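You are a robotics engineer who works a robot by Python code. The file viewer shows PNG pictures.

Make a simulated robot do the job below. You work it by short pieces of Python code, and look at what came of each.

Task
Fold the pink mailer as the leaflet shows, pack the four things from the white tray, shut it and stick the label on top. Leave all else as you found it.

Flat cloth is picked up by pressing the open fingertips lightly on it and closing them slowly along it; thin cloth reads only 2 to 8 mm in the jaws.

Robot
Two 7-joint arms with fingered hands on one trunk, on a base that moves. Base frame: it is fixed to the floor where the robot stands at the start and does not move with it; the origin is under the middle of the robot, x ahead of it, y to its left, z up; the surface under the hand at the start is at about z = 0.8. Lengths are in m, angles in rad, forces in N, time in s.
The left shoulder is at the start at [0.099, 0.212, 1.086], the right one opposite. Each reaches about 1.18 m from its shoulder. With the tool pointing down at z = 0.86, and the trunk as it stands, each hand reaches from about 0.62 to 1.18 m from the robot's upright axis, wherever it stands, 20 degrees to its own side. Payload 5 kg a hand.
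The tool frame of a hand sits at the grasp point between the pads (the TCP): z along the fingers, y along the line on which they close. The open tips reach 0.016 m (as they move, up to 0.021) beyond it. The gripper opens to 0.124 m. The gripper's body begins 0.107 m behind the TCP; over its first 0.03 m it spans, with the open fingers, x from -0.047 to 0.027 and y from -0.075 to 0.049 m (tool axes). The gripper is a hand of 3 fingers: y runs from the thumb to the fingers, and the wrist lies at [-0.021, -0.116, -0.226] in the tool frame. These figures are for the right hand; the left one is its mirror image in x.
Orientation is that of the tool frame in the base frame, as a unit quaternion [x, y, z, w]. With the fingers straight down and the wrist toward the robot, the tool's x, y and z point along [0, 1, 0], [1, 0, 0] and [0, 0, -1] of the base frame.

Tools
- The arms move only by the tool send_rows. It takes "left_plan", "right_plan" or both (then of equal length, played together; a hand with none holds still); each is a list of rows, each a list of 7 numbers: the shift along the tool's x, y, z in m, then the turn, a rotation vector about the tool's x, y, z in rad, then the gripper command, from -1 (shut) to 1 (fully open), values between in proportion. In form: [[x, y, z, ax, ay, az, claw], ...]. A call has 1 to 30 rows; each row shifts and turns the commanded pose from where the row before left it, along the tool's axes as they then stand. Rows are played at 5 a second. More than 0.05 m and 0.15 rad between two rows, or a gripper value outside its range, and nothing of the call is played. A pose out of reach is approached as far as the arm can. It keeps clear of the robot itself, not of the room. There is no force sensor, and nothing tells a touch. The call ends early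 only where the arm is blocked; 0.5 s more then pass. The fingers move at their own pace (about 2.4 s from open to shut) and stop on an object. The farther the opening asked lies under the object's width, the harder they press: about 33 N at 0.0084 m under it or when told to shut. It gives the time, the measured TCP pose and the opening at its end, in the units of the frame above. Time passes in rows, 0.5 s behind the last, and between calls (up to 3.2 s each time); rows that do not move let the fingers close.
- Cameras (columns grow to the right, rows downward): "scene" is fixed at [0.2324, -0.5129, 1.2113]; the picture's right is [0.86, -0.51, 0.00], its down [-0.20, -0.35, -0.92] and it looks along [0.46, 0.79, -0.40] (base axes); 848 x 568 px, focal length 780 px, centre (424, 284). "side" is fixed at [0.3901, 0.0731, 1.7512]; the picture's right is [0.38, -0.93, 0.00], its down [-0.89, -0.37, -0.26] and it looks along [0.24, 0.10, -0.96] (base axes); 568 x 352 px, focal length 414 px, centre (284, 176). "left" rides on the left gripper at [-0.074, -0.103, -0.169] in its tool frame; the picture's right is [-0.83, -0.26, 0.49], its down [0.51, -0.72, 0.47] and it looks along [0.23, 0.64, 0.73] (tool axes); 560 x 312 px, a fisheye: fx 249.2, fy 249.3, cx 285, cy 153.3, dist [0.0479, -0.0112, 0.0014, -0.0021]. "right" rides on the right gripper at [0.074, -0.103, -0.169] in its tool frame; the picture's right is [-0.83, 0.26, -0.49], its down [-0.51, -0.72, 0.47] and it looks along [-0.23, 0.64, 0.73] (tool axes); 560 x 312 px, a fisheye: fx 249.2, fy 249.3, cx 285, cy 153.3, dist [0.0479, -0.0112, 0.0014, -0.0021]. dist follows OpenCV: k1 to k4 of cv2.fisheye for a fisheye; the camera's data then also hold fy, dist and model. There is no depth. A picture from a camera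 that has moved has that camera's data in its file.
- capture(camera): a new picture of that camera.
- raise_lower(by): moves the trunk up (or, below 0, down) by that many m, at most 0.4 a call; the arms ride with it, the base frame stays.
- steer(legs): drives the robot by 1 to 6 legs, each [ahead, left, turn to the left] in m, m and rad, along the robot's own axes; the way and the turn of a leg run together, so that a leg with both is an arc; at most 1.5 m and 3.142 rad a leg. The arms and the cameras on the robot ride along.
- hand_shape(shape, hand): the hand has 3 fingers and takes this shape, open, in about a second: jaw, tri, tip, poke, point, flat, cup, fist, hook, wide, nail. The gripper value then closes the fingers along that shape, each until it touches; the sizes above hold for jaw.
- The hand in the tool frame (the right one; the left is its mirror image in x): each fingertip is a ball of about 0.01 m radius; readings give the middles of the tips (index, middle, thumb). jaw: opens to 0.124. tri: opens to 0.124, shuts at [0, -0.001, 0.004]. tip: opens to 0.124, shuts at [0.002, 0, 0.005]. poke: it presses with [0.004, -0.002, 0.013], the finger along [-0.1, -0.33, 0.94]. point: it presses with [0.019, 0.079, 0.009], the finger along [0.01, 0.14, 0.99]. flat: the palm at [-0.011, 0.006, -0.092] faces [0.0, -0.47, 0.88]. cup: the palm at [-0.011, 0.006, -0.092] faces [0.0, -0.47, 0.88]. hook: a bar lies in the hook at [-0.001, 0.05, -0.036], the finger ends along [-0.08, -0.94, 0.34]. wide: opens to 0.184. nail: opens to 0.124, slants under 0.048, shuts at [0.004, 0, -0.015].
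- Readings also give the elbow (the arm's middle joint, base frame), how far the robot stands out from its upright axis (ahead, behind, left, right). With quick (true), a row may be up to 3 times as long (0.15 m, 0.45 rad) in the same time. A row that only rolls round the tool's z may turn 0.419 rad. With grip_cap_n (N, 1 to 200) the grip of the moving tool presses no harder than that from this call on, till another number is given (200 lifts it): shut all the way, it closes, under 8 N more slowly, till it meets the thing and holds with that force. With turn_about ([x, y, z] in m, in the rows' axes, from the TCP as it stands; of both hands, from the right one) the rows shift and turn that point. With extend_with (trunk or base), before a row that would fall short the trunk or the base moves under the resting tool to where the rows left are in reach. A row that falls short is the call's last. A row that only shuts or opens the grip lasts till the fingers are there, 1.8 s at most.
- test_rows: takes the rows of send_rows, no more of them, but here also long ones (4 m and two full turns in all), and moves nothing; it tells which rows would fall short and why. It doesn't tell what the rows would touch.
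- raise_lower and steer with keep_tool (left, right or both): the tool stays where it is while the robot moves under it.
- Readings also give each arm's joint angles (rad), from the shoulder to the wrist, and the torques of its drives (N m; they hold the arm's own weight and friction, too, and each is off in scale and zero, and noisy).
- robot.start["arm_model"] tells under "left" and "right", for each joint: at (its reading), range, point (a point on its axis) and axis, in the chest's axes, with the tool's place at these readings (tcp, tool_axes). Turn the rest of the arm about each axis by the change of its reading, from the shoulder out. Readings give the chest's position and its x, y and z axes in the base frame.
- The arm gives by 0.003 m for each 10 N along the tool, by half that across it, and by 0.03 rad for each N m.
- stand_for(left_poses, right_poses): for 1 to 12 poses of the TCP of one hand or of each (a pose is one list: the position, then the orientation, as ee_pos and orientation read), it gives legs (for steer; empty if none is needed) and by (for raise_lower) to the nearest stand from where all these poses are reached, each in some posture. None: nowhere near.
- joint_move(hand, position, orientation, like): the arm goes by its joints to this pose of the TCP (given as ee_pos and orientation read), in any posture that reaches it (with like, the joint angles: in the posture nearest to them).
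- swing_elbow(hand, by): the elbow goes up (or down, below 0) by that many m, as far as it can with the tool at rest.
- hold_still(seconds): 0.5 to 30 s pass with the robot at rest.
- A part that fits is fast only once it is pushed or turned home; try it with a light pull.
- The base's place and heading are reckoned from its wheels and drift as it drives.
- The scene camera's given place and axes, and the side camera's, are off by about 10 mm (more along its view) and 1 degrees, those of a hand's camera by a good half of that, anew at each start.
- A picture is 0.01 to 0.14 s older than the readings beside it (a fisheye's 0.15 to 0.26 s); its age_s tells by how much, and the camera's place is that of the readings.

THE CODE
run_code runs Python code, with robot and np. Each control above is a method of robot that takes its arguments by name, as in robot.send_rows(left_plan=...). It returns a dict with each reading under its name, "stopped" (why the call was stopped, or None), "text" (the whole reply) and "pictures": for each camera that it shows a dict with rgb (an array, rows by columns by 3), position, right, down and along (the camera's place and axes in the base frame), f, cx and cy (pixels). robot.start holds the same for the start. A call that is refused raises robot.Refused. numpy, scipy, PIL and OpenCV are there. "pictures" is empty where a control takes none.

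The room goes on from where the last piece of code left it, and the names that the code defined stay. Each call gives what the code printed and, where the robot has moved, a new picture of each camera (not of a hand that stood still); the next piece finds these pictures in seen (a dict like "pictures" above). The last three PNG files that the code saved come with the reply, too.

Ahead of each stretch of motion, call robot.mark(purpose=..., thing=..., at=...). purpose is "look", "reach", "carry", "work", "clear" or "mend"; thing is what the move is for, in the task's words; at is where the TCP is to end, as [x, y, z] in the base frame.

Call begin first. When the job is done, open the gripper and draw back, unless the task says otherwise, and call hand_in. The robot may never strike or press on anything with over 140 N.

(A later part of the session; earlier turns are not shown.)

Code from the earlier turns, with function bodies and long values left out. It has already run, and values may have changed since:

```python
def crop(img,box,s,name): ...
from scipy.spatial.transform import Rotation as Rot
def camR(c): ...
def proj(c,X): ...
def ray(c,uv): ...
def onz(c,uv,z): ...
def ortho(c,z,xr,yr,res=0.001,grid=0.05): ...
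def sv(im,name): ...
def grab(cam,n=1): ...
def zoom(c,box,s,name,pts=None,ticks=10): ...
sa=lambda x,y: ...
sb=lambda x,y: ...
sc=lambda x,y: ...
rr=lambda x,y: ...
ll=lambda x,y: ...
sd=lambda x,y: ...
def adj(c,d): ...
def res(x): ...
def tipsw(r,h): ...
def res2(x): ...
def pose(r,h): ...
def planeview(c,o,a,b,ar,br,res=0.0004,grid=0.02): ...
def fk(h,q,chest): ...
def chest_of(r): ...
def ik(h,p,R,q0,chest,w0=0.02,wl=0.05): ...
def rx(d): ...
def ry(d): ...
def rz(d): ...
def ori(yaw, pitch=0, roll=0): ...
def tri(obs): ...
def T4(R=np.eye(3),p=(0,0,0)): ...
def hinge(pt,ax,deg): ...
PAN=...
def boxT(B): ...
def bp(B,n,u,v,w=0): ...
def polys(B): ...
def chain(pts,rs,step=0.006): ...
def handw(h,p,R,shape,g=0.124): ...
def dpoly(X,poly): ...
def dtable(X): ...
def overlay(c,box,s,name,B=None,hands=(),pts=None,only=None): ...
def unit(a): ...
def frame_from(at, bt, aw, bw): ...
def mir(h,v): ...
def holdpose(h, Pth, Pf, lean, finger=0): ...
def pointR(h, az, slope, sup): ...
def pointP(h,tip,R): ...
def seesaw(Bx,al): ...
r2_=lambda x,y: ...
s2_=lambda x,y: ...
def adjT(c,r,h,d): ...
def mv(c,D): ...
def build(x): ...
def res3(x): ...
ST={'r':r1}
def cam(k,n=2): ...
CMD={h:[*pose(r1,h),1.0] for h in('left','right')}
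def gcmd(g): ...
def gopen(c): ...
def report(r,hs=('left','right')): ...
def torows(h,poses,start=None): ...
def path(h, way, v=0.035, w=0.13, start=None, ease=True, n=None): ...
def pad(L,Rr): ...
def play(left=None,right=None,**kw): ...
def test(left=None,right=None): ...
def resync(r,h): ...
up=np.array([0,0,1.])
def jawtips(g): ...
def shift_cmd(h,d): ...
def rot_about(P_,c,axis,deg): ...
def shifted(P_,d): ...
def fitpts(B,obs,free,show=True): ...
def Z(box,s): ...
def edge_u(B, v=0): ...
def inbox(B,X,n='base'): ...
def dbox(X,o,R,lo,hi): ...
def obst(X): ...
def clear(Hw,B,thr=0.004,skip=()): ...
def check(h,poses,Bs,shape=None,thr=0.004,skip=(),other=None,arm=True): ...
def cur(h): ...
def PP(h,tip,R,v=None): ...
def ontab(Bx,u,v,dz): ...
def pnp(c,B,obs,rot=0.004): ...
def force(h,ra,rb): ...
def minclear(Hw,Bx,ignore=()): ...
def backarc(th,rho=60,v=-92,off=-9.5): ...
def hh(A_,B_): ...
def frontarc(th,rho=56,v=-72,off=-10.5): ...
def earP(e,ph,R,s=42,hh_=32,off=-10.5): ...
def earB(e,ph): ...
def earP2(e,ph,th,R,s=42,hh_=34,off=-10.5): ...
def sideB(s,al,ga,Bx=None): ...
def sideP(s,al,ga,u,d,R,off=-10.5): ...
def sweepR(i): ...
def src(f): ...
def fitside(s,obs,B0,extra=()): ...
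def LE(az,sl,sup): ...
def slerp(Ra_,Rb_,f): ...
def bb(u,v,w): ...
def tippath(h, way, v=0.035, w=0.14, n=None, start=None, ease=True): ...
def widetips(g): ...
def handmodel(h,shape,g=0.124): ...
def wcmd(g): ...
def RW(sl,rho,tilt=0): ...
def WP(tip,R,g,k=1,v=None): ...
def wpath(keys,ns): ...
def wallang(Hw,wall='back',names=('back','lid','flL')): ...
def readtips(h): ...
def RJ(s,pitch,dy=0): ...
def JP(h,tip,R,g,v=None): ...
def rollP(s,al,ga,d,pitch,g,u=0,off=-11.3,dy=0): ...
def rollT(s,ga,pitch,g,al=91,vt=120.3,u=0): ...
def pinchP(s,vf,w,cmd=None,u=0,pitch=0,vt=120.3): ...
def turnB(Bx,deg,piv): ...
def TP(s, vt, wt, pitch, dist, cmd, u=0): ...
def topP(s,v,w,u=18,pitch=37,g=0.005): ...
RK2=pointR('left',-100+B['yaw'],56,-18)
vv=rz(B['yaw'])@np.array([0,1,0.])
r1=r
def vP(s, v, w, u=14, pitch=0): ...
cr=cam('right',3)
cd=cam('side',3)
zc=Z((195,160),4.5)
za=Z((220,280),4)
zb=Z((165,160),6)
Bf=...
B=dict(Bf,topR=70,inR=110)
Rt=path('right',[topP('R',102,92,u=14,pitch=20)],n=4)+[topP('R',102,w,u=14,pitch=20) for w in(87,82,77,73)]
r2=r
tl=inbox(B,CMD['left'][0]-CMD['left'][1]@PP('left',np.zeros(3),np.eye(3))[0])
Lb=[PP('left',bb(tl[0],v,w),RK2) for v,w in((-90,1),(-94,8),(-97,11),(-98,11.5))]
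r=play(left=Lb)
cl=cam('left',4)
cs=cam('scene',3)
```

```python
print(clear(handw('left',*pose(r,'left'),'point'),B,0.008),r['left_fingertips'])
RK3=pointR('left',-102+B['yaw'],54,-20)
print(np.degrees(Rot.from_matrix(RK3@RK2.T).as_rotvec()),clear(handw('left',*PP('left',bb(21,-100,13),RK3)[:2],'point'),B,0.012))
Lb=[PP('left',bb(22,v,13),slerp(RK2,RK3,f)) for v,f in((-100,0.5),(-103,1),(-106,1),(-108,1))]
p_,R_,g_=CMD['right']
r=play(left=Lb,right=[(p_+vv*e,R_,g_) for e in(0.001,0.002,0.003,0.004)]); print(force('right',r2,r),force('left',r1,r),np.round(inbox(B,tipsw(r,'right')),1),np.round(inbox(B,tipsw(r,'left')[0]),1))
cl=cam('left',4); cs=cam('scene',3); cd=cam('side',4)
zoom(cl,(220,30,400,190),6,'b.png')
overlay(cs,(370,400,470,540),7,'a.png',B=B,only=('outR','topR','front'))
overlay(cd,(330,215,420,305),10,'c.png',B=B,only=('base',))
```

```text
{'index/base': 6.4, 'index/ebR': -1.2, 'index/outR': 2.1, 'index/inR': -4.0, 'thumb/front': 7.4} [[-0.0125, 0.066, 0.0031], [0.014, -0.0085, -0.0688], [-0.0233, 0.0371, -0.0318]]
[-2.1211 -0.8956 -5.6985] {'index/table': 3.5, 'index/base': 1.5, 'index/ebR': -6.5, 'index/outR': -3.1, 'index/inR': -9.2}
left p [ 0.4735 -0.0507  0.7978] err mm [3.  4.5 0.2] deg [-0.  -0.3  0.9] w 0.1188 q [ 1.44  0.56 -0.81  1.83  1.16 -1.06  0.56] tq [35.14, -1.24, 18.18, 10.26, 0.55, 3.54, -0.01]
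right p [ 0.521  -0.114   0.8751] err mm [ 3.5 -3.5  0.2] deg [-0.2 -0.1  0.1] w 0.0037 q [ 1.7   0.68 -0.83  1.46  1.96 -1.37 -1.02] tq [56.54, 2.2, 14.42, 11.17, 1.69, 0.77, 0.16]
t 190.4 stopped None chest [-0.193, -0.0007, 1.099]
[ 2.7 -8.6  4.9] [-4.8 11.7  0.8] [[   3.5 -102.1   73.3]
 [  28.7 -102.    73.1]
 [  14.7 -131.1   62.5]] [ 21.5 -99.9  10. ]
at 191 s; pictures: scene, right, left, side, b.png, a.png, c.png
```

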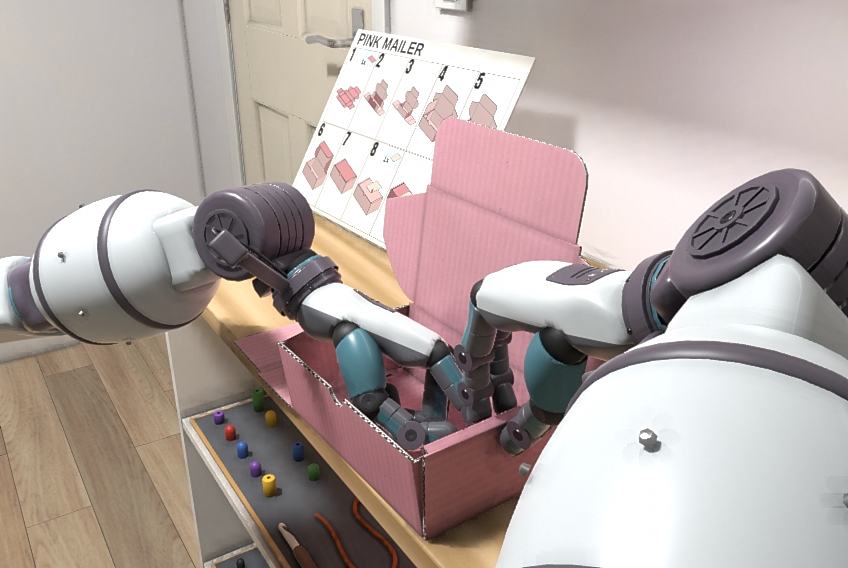

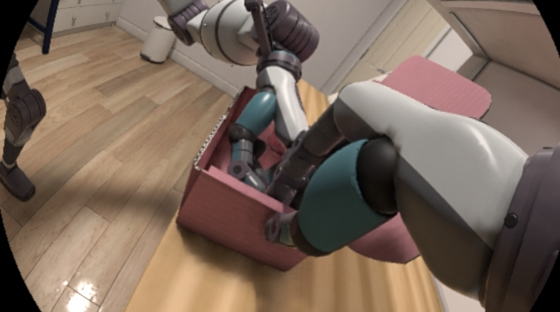

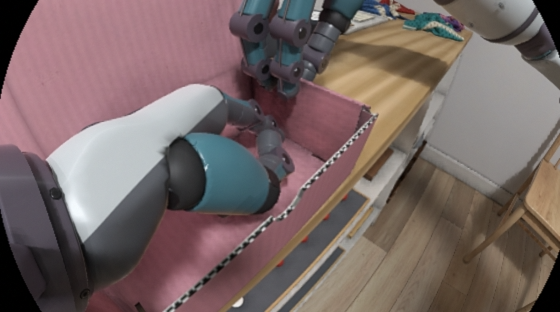

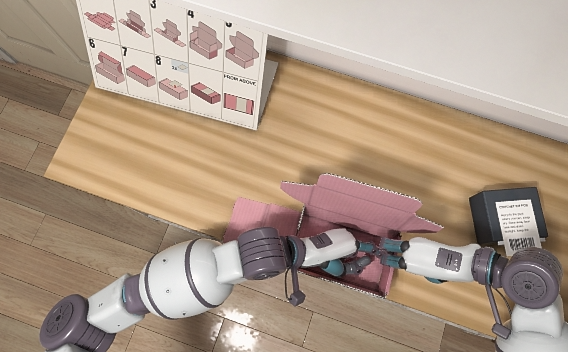

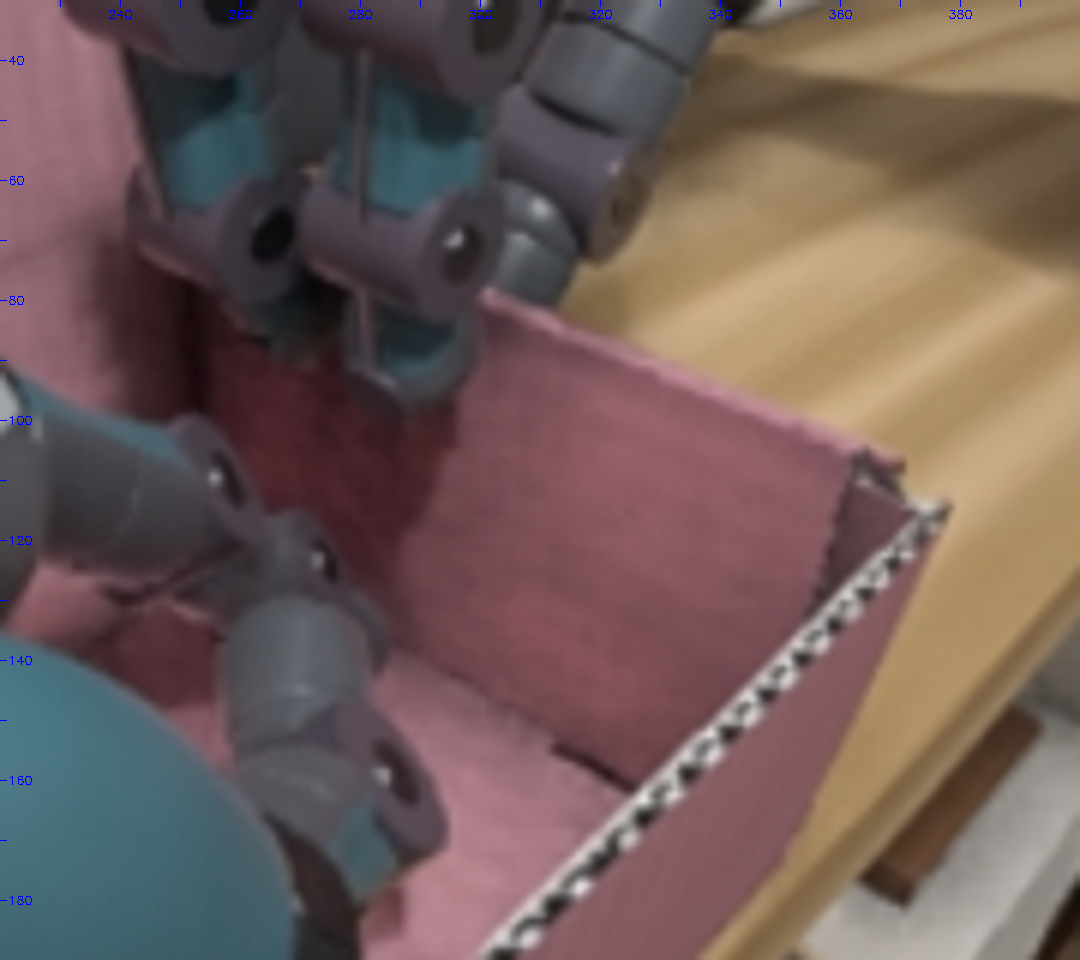

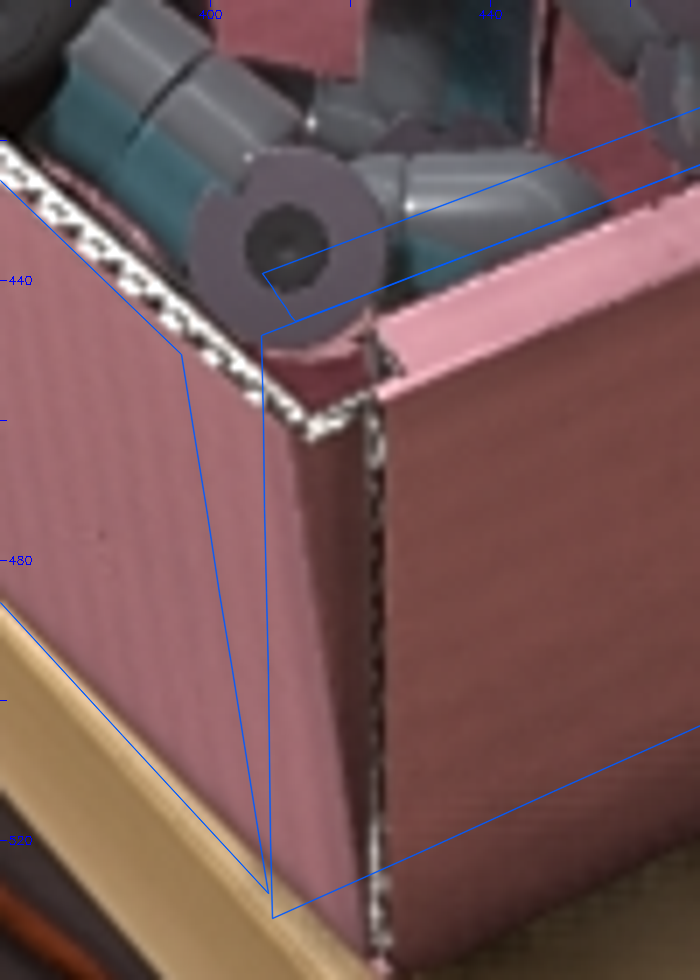

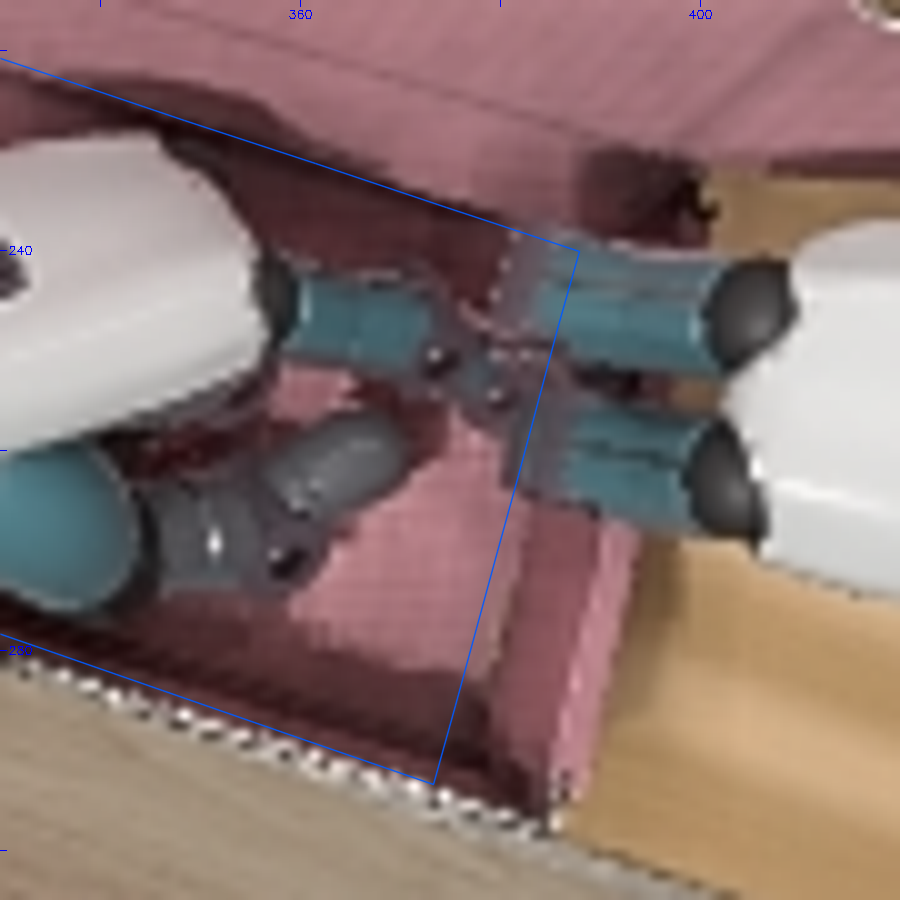

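```python
cr=cam('right',3)
zoom(cs,(220,290,540,550),3.4,'a.png'); zoom(cr,(165,140,335,280),6,'b.png'); zoom(cd,(215,165,455,305),4.5,'c.png')
```

```text
at 191 s; pictures: a.png, b.png, c.png
```

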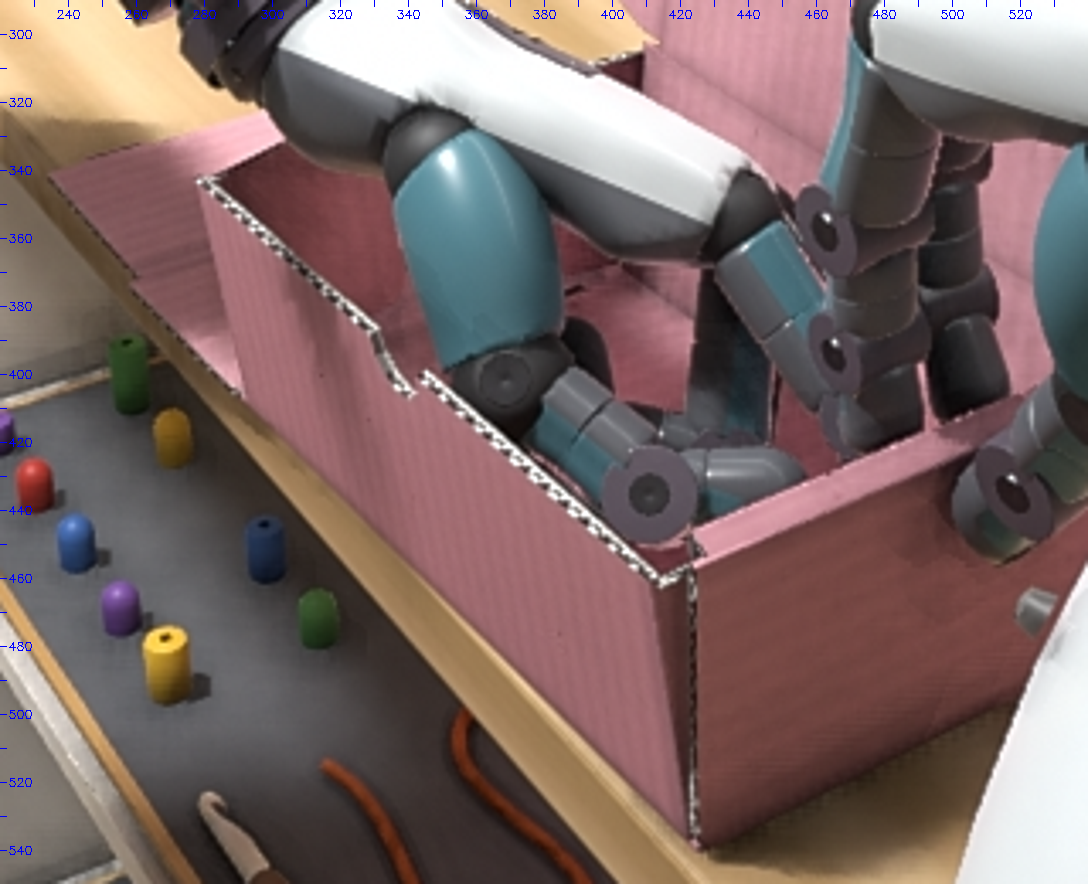

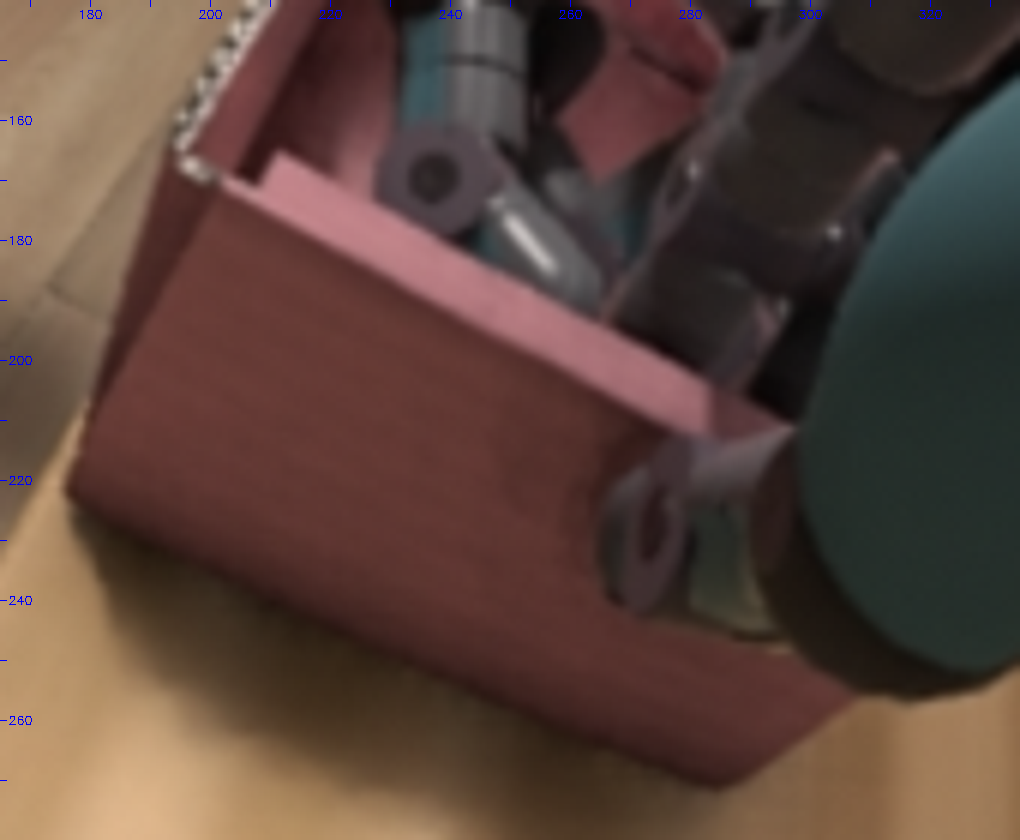

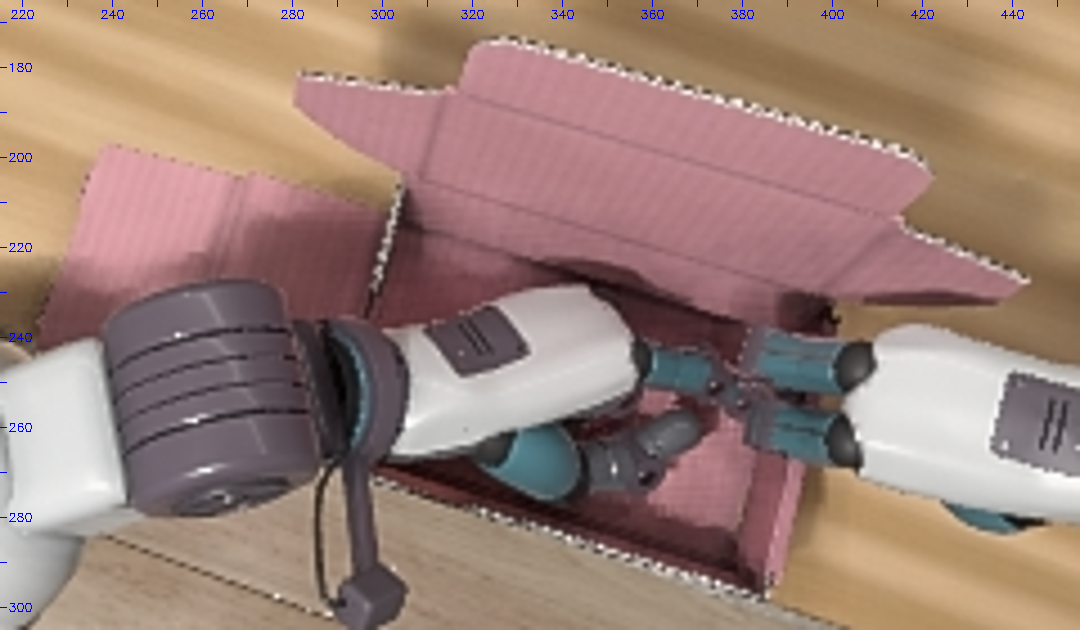

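```python
za=Z((220,290),3.4); zb=Z((165,140),6); zc=Z((215,165),4.5)
Bf=fitpts(B,[(cs,'outR',(-63,-108.5),za(698,848)),(cs,'front',(-134.5,-105),za(662,583)),(cs,'front',(-134.5,105),za(202,181)),(cs,'outR',(-63,-182),za(693,567)),(cs,'inL',(-55.5,258.5),za(50,178)),(cs,'outL',(-63,182),za(130,288)),(cs,'back',(134.7,105),za(643,52)),
 (cr,'outR',(-63,-108.5),zb(66,491)),(cr,'outR',(63,-108.5),zb(720,791)),(cr,'outR',(-63,-182),zb(218,180)),(cr,'front',(-134.5,-105),zb(178,162)),
 (cd,'inL',(55.5,258.5),zc(105,145)),(cd,'front',(-134.5,-105),zc(766,598)),(cd,'flL',(224,160.5),zc(298,75)),(cd,'flR',(224,-160.5),zc(1030,282))],['x','y','yaw','front','back','outR'])
B=dict(Bf,topR=70,inR=110); print(np.round(inbox(B,tipsw(r,'right')),1),np.round(inbox(B,tipsw(r,'left')),1)); print(inbox(B,bp(B,'topR',14,-188.5,-0.85)),inbox(B,bp(B,'topR',14,-182,-0.85)))
print('cmd',np.round(inbox(B,CMD['right'][0]+jawtips(0.005)@CMD['right'][1].T),1),inbox(B,CMD['left'][0]-CMD['left'][1]@PP('left',np.zeros(3),np.eye(3))[0]))
```

```text
{'x': 0.5012, 'y': -0.0145, 'yaw': 5.0, 'front': 83.4, 'back': 82.9, 'outR': 91.0} res [3.8 1.6 1.3 1.6 1.  1.2 2.7 0.8 2.7 2.8 2.5 0.7 1.4 0.6 1.5]
[[   1.4  -87.6   73.3]
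 [  26.6  -88.4   73.1]
 [  11.8 -117.    62.5]] [[ 19.6 -86.   10. ]
 [-14.2  14.4  45.3]
 [ -4.2 -54.1  38.7]]
[  14.     -101.294    76.4036] [  14.     -107.4414   74.2918]
cmd [[   0.1  -83.9   72.7]
 [  24.2  -83.8   73.3]
 [   7.4 -107.8   64.7]] [ 19.7982 -94.1072  13.    ]
at 191 s; pictures: none, as the robot has not moved
```

```python
vv=rz(B['yaw'])@np.array([0,1,0.]); B['x']+=0.0018*vv[0]; B['y']+=0.0018*vv[1]
Rt=[topP('R',v,w,u=14,pitch=p) for v,w,p in((86.5,77,26),(88.5,82,33),(91,87,40),(95,90,46),(98.5,90.5,52),(99,86,52),(99,82,52))]
pl,Rl,_=CMD['left']
robot.mark(purpose='mend',thing='top of the right side wall of the pink mailer (fingertips slipped off)',at=Rt[-1][0].tolist())
r=play(right=Rt,left=[(pl-vv*e+up*0.001,Rl,1.0) for e in(0.001,0.002,0.003)]); print(force('left',r1,r),np.round(inbox(B,tipsw(r,'right')),1),np.round(inbox(B,tipsw(r,'left')[0]),1))
cl=cam('left',4); cs=cam('scene',3); cd=cam('side',4)
zoom(cl,(220,30,400,190),6,'b.png')
overlay(cs,(380,370,600,560),4.8,'a.png',B=B,only=('outR','topR','front'))
overlay(cd,(340,220,430,310),10,'c.png',B=B,only=('base',))
```

```text
left p [ 0.4731 -0.0542  0.7966] err mm [ 2.3  4.  -2. ] deg [-0.1 -0.1  0.9] w 0.1188 q [ 1.44  0.56 -0.82  1.82  1.16 -1.06  0.57] tq [36.52, -4.02, 17.87, 10.15, 0.54, 3.97, 0.02]
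right p [ 0.5234 -0.1278  0.8766] err mm [ 2.6 -5.9 -0.2] deg [-0.6 -0.1 -0.1] w 0.0062 q [ 1.47  0.61 -0.57  1.3   2.34 -1.38 -1.31] tq [55.44, 2.61, 9.41, 16.23, 1.51, 0.22, 0.23]
t 192.6 stopped None chest [-0.1927, -0.0008, 1.0988]
[-7.1 15.3  1.1] [[   4.2 -101.9   82.7]
 [  27.7 -102.5   83.4]
 [  12.3 -122.    61.9]] [ 24.6 -94.4  12.3]
at 193 s; pictures: scene, right, left, side, b.png, a.png, c.png
```

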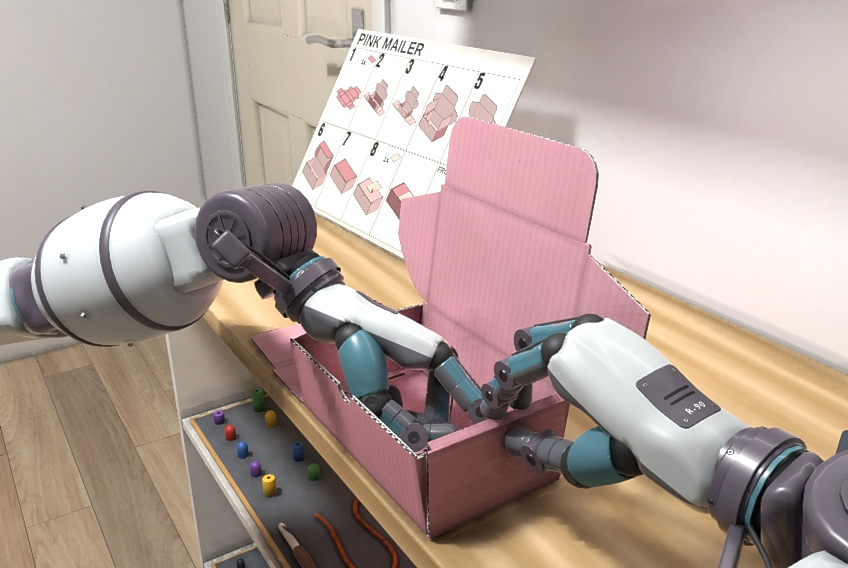

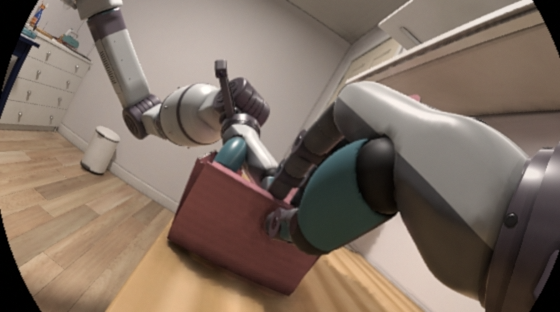

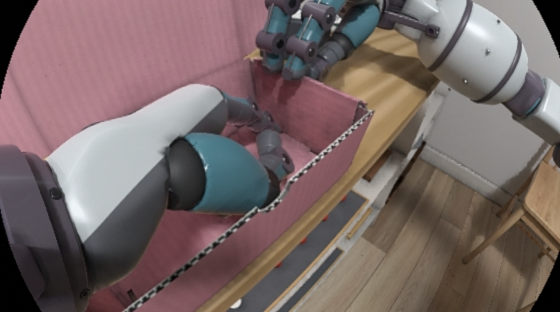

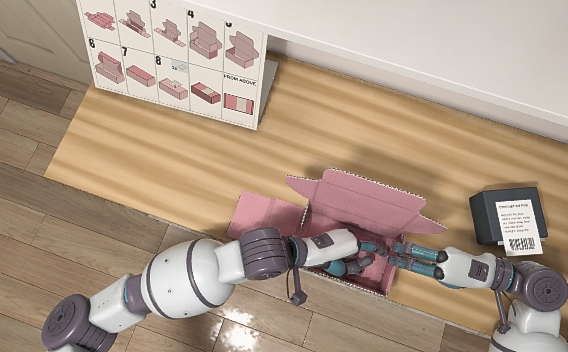

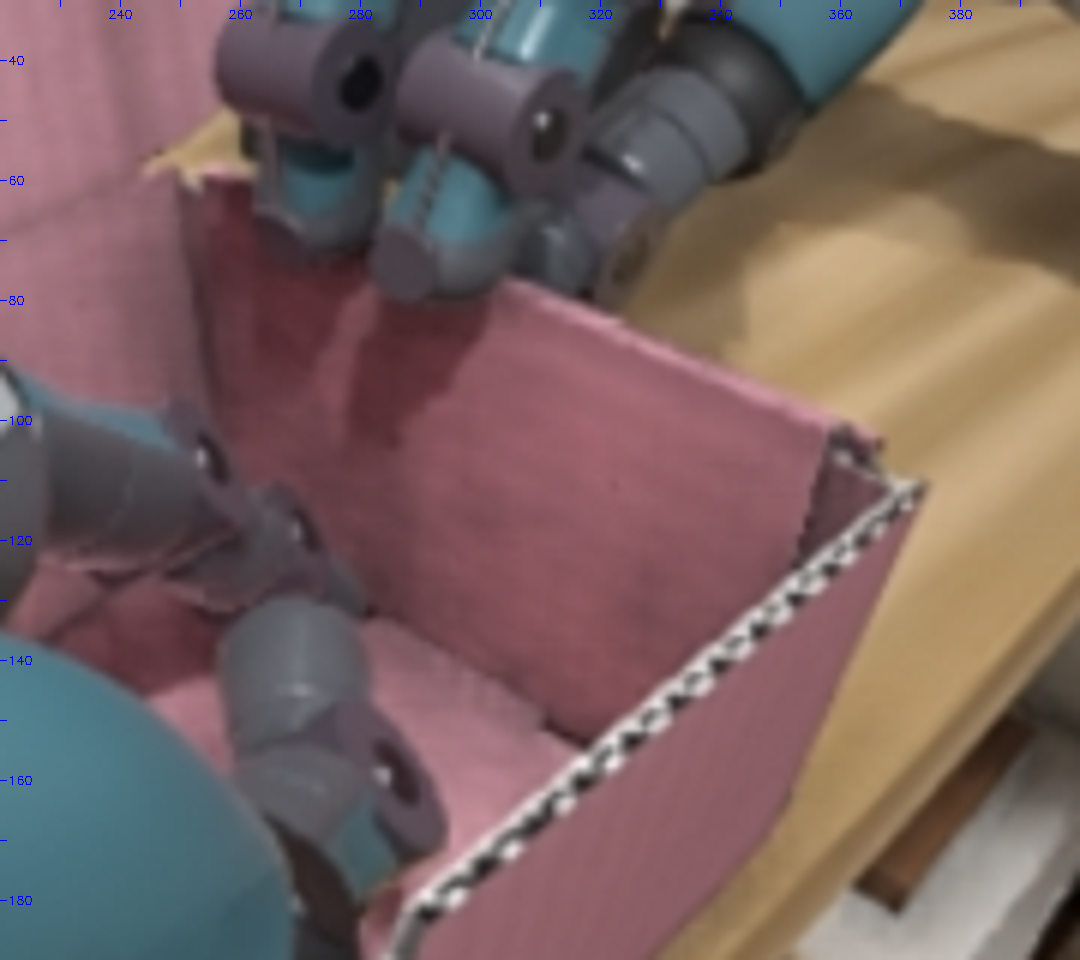

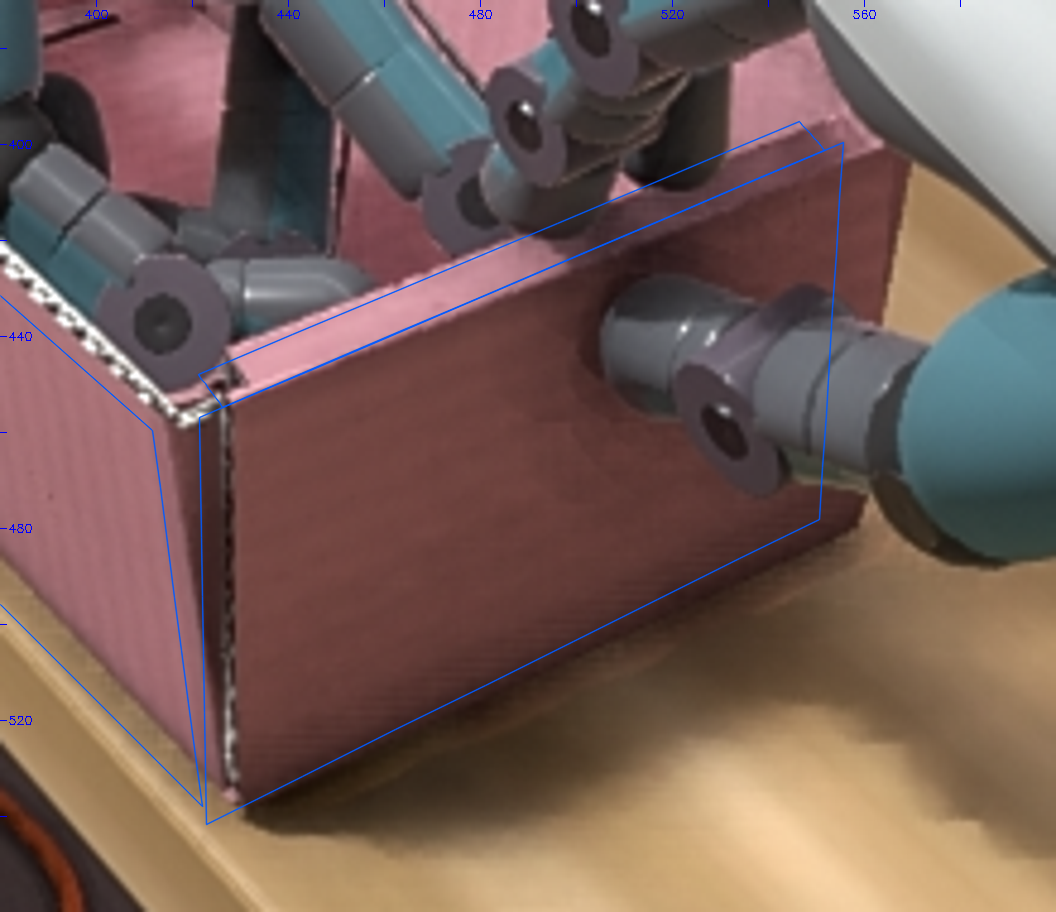

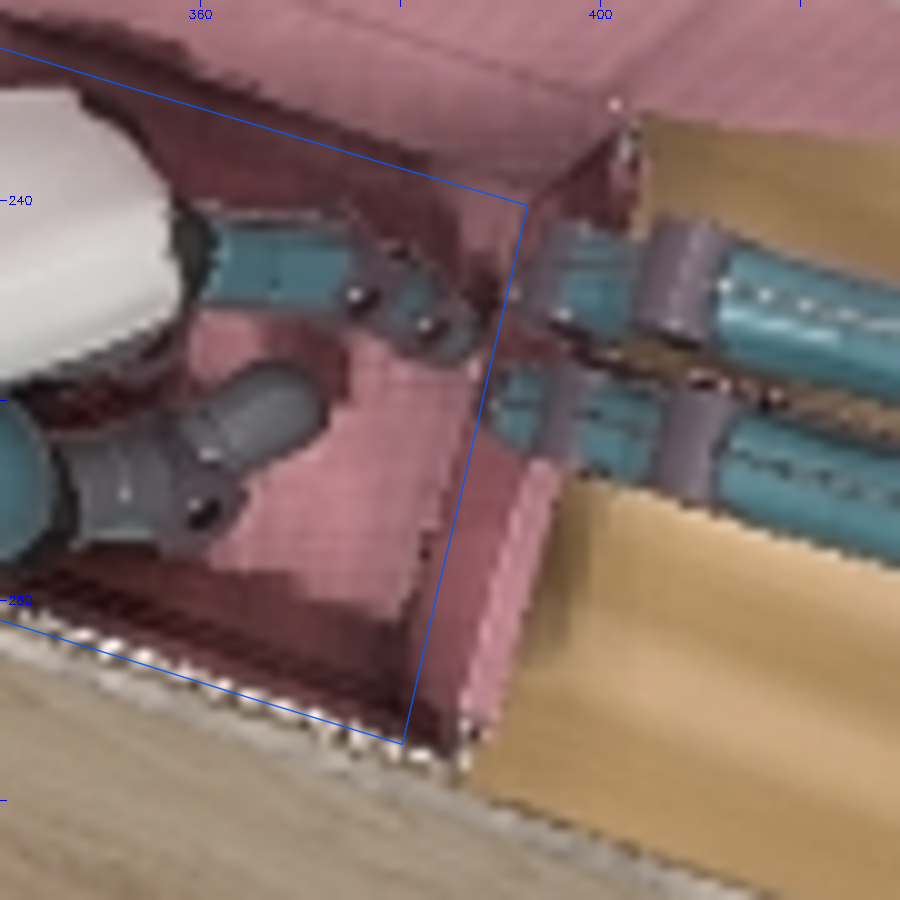

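```python
cs={k:robot.capture(camera=k)['pictures'][k] for k in ('scene','side','left','right')}
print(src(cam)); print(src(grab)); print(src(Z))
r=ST['r']
for h in ('left','right'): print(h, np.round([inbox(B,t) for t in tipsw(r,h)],1))
c=cs['scene']; 
zoom(c,(0,0,848,568),1.3,'a.png',ticks=0)
zoom(cs['right'],(0,0,560,312),2,'b.png',ticks=0)
zoom(cs['left'],(0,0,560,312),2,'c.png',ticks=0)
```

```text
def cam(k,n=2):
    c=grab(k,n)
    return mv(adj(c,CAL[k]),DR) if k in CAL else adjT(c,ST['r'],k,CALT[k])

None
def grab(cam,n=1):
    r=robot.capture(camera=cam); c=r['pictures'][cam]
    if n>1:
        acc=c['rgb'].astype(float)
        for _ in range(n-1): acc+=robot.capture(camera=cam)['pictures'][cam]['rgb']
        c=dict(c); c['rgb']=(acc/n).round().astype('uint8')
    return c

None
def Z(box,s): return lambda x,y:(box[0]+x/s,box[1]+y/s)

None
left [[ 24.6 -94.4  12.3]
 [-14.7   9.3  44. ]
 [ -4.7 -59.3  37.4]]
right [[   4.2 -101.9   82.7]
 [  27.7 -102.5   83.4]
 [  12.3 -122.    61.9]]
at 193 s; pictures: a.png, b.png, c.png
```

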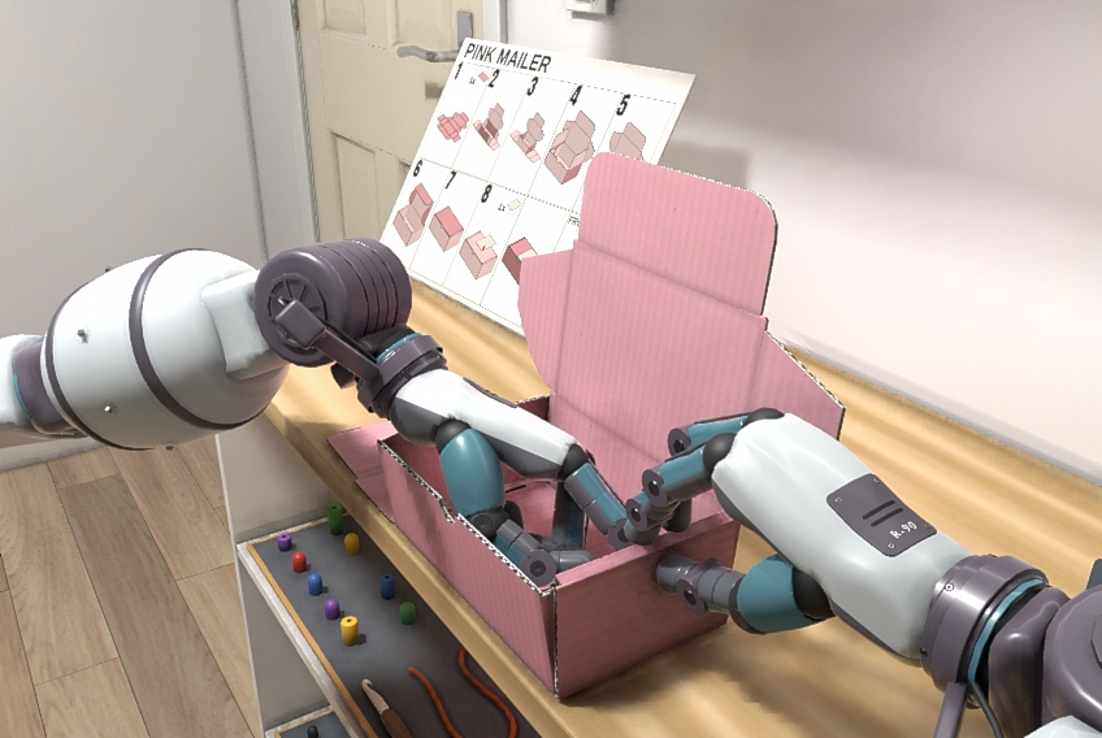

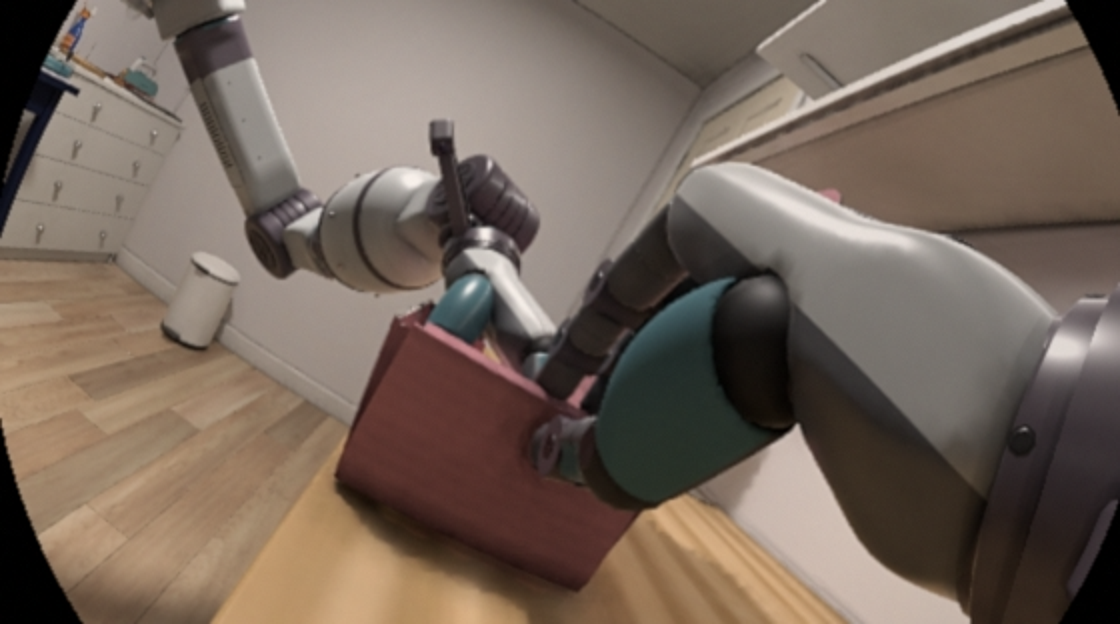

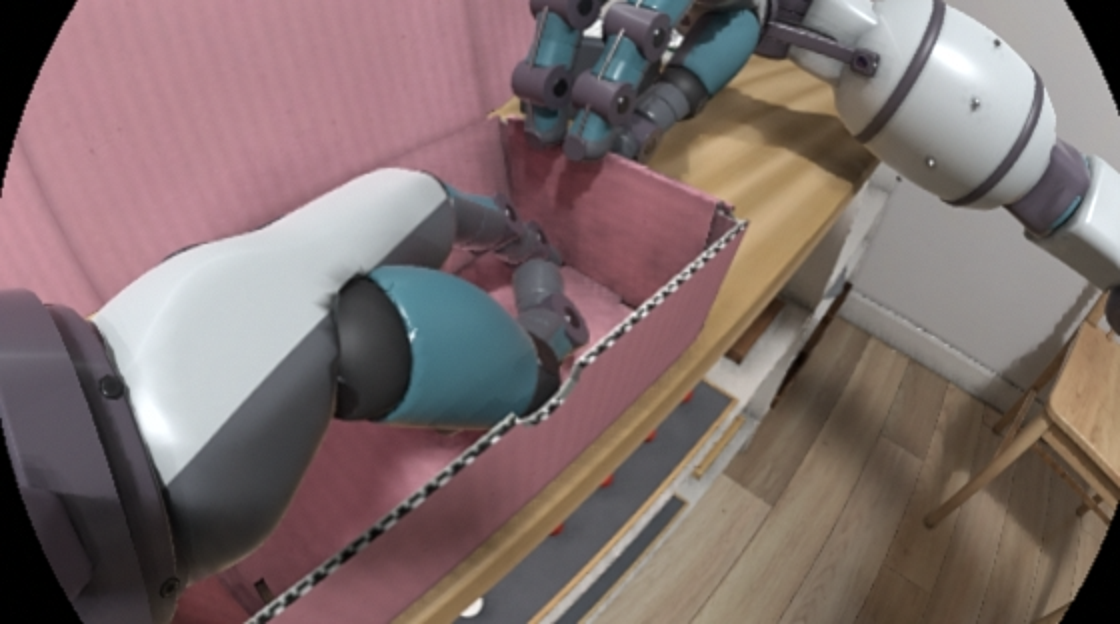

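```python
cS=cam('scene',3); cD=cam('side',3); cL=cam('left',3); cR=cam('right',3)
overlay(cS,(380,340,620,560),4.5,'a.png',B,only=['base','outR','topR','front','inR'])
overlay(cD,(200,60,420,260),4.5,'b.png',B,only=['base','outR','topR','front','inR','back'])
overlay(cL,(220,30,400,190),6,'c.png',B,only=['outR','topR','inR'])
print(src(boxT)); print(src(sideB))
```

```text
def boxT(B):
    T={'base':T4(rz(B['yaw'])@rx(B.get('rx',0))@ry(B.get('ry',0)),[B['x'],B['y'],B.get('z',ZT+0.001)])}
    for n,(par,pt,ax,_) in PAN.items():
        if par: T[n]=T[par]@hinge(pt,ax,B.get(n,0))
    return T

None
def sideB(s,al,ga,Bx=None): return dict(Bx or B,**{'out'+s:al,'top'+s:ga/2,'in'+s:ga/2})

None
at 193 s; pictures: a.png, b.png, c.png
```

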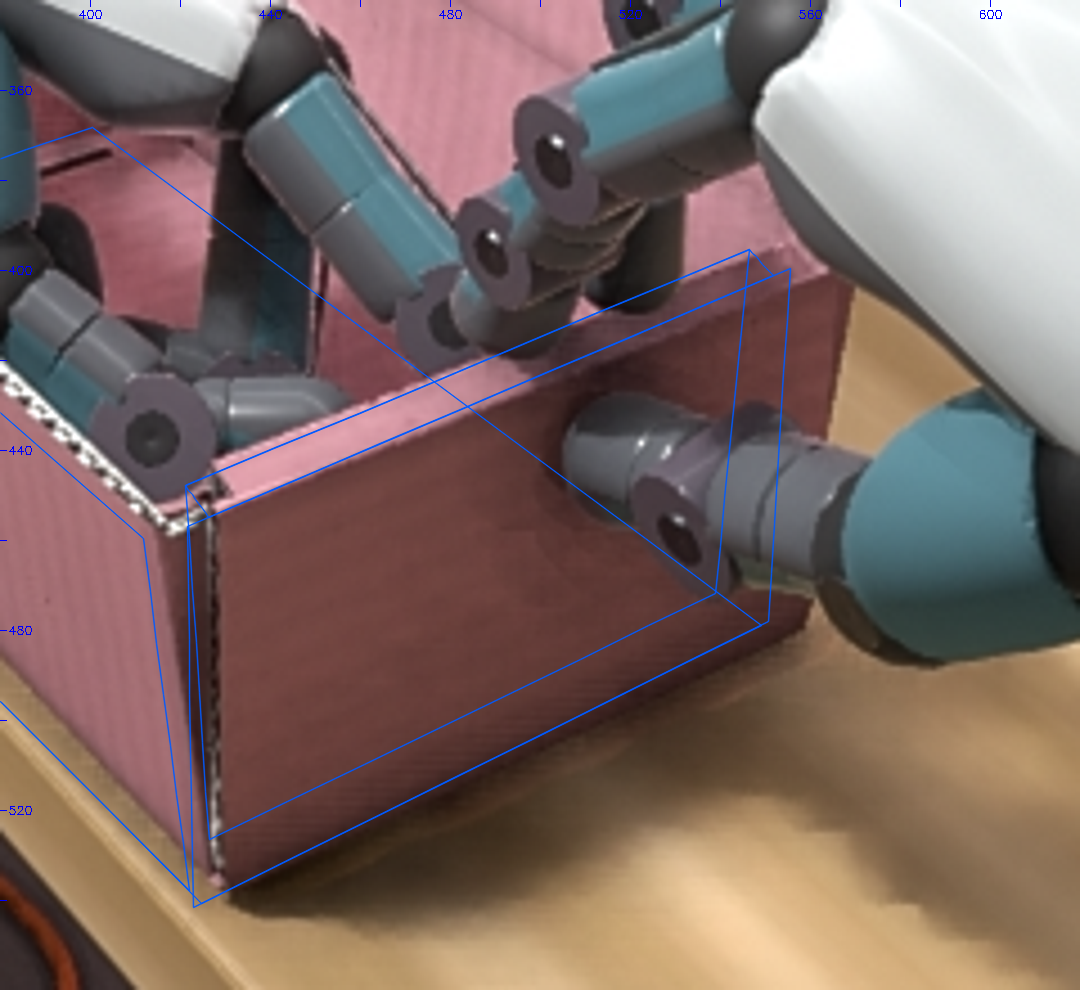

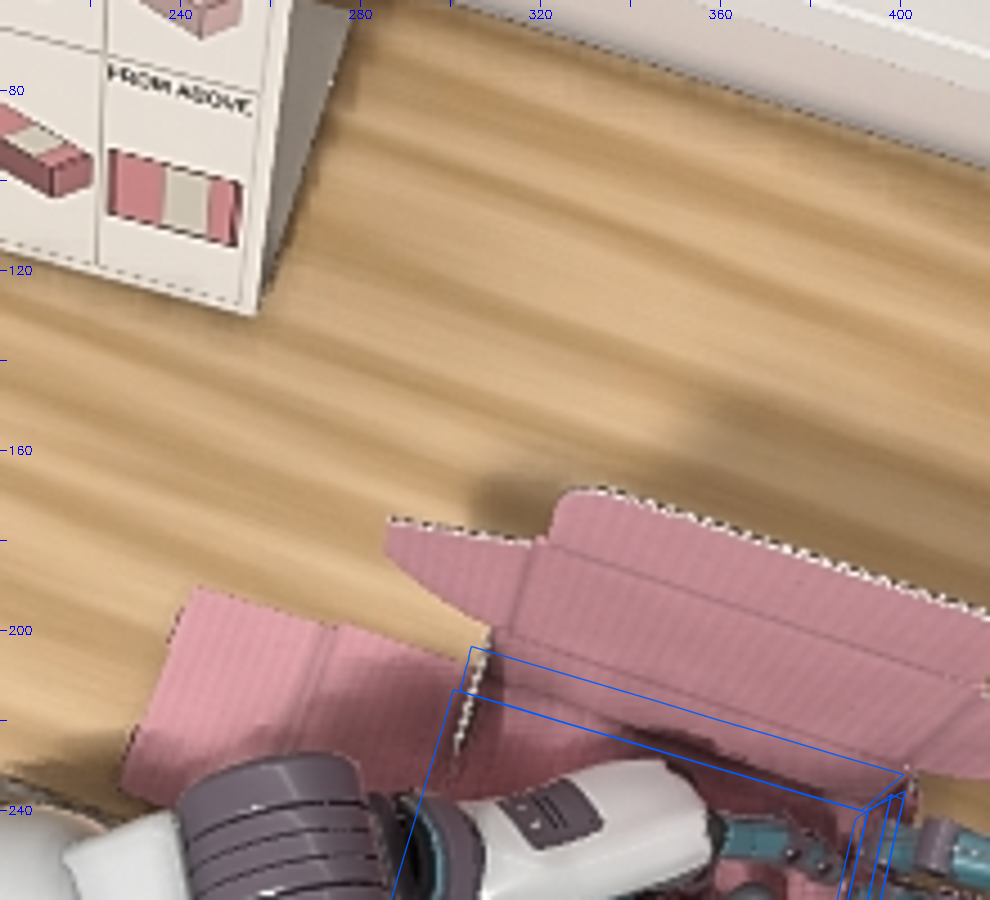

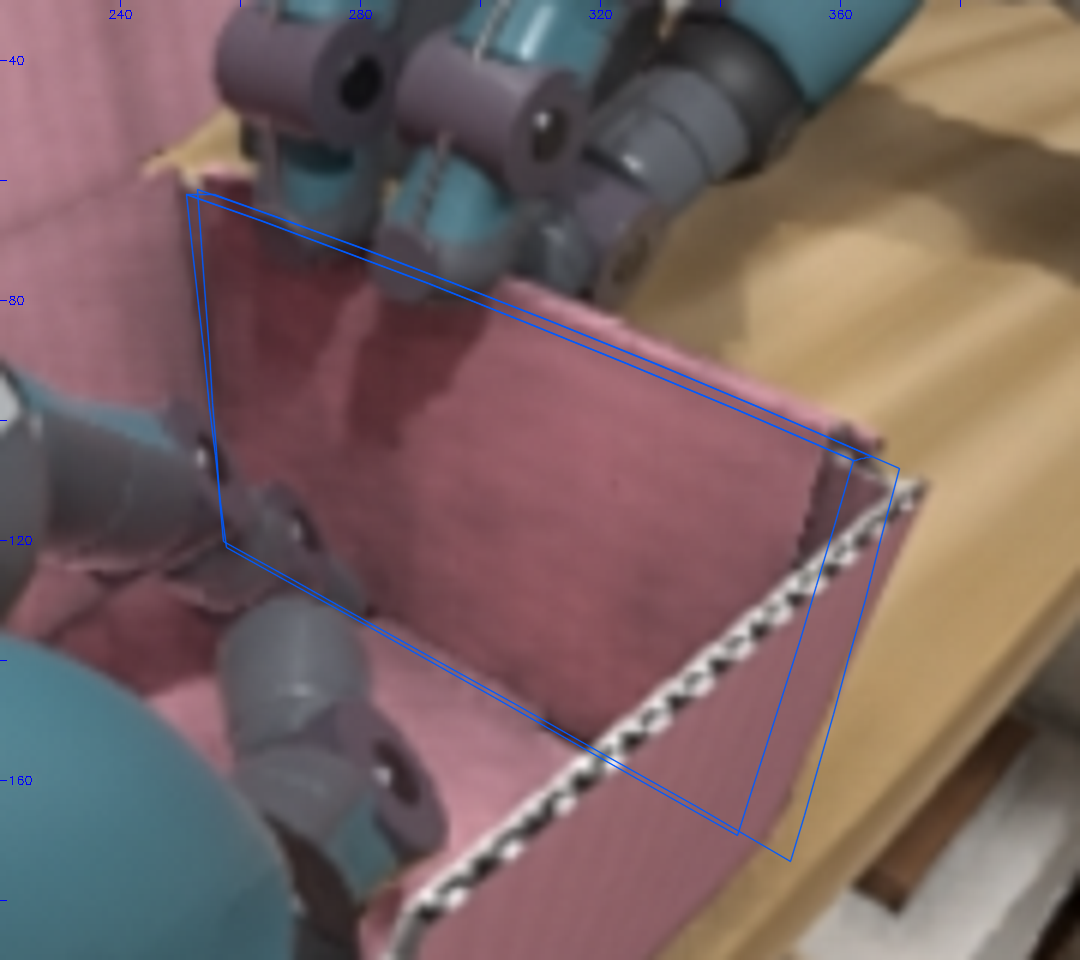

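```python
print({k:v[3] for k,v in PAN.items() if k in('outR','inL','outL','lid','flL','tuck','front')})
z1=Z((380,340),4.5); z2=Z((200,60),4.5)
obs=[(cS,'outR',(-63,-108.5),z1(222,888)),(cS,'outR',(63,-108.5),z1(808,627)),(cS,'outR',(-63,-182),z1(220,512)),(cS,'outR',(63,-182),z1(855,283)),
(cD,'outL',(63,182),z2(337,623)),(cD,'inL',(59,258.5),z2(197,587)),(cD,'flL',(253.5-4,160.5),z2(388,520)),(cD,'lid',(253.5,96.7),z2(545,538))]
B1=fitpts(B,obs[:6],['x','y','yaw','outR','rx','z'])
B2=fitpts(B,obs[:6],['x','y','yaw','outR'])
for h in ('left','right'): print(h, np.round([inbox(B1,t) for t in tipsw(r,h)],1))
overlay(cS,(200,80,680,560),2.2,'a.png',B1)
```

```text
{'front': [(-61.3, -105), (-61.3, 105), (-134.5, 105), (-134.5, -105)], 'lid': [(134.7, -96.7), (253.5, -96.7), (253.5, 96.7), (134.7, 96.7)], 'tuck': [(253.5, -92), (305, -92), (316, -87), (320, -76), (320, 76), (316, 87), (305, 92), (253.5, 92)], 'outL': [(-63, 108.5), (63, 108.5), (63, 182), (-63, 182)], 'inL': [(-59, 188.5), (59, 188.5), (55.5, 258.5), (-55.5, 258.5)], 'flL': [(136, 96.7), (139, 113), (149, 131), (167, 148), (192, 160.5), (224, 160.5), (246, 96.7)], 'outR': [(-63, -108.5), (63, -108.5), (63, -182), (-63, -182)]}
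{'x': 0.5113, 'y': -0.0147, 'yaw': 2.4, 'outR': 85.2, 'rx': -3.3, 'z': 0.7963} res [0.9 1.  2.1 2.1 0.7 1.4]
{'x': 0.5111, 'y': -0.0143, 'yaw': 2.8, 'outR': 89.0} res [1.1 0.7 2.6 2.6 1.3 2.2]
left [[ 18.7 -91.6  12.5]
 [-25.2   8.2  49.8]
 [-12.1 -59.3  39.4]]
right [[  -1.3 -104.    82.2]
 [  22.2 -103.6   83. ]
 [   7.7 -122.5   60.3]]
at 193 s; pictures: a.png
```

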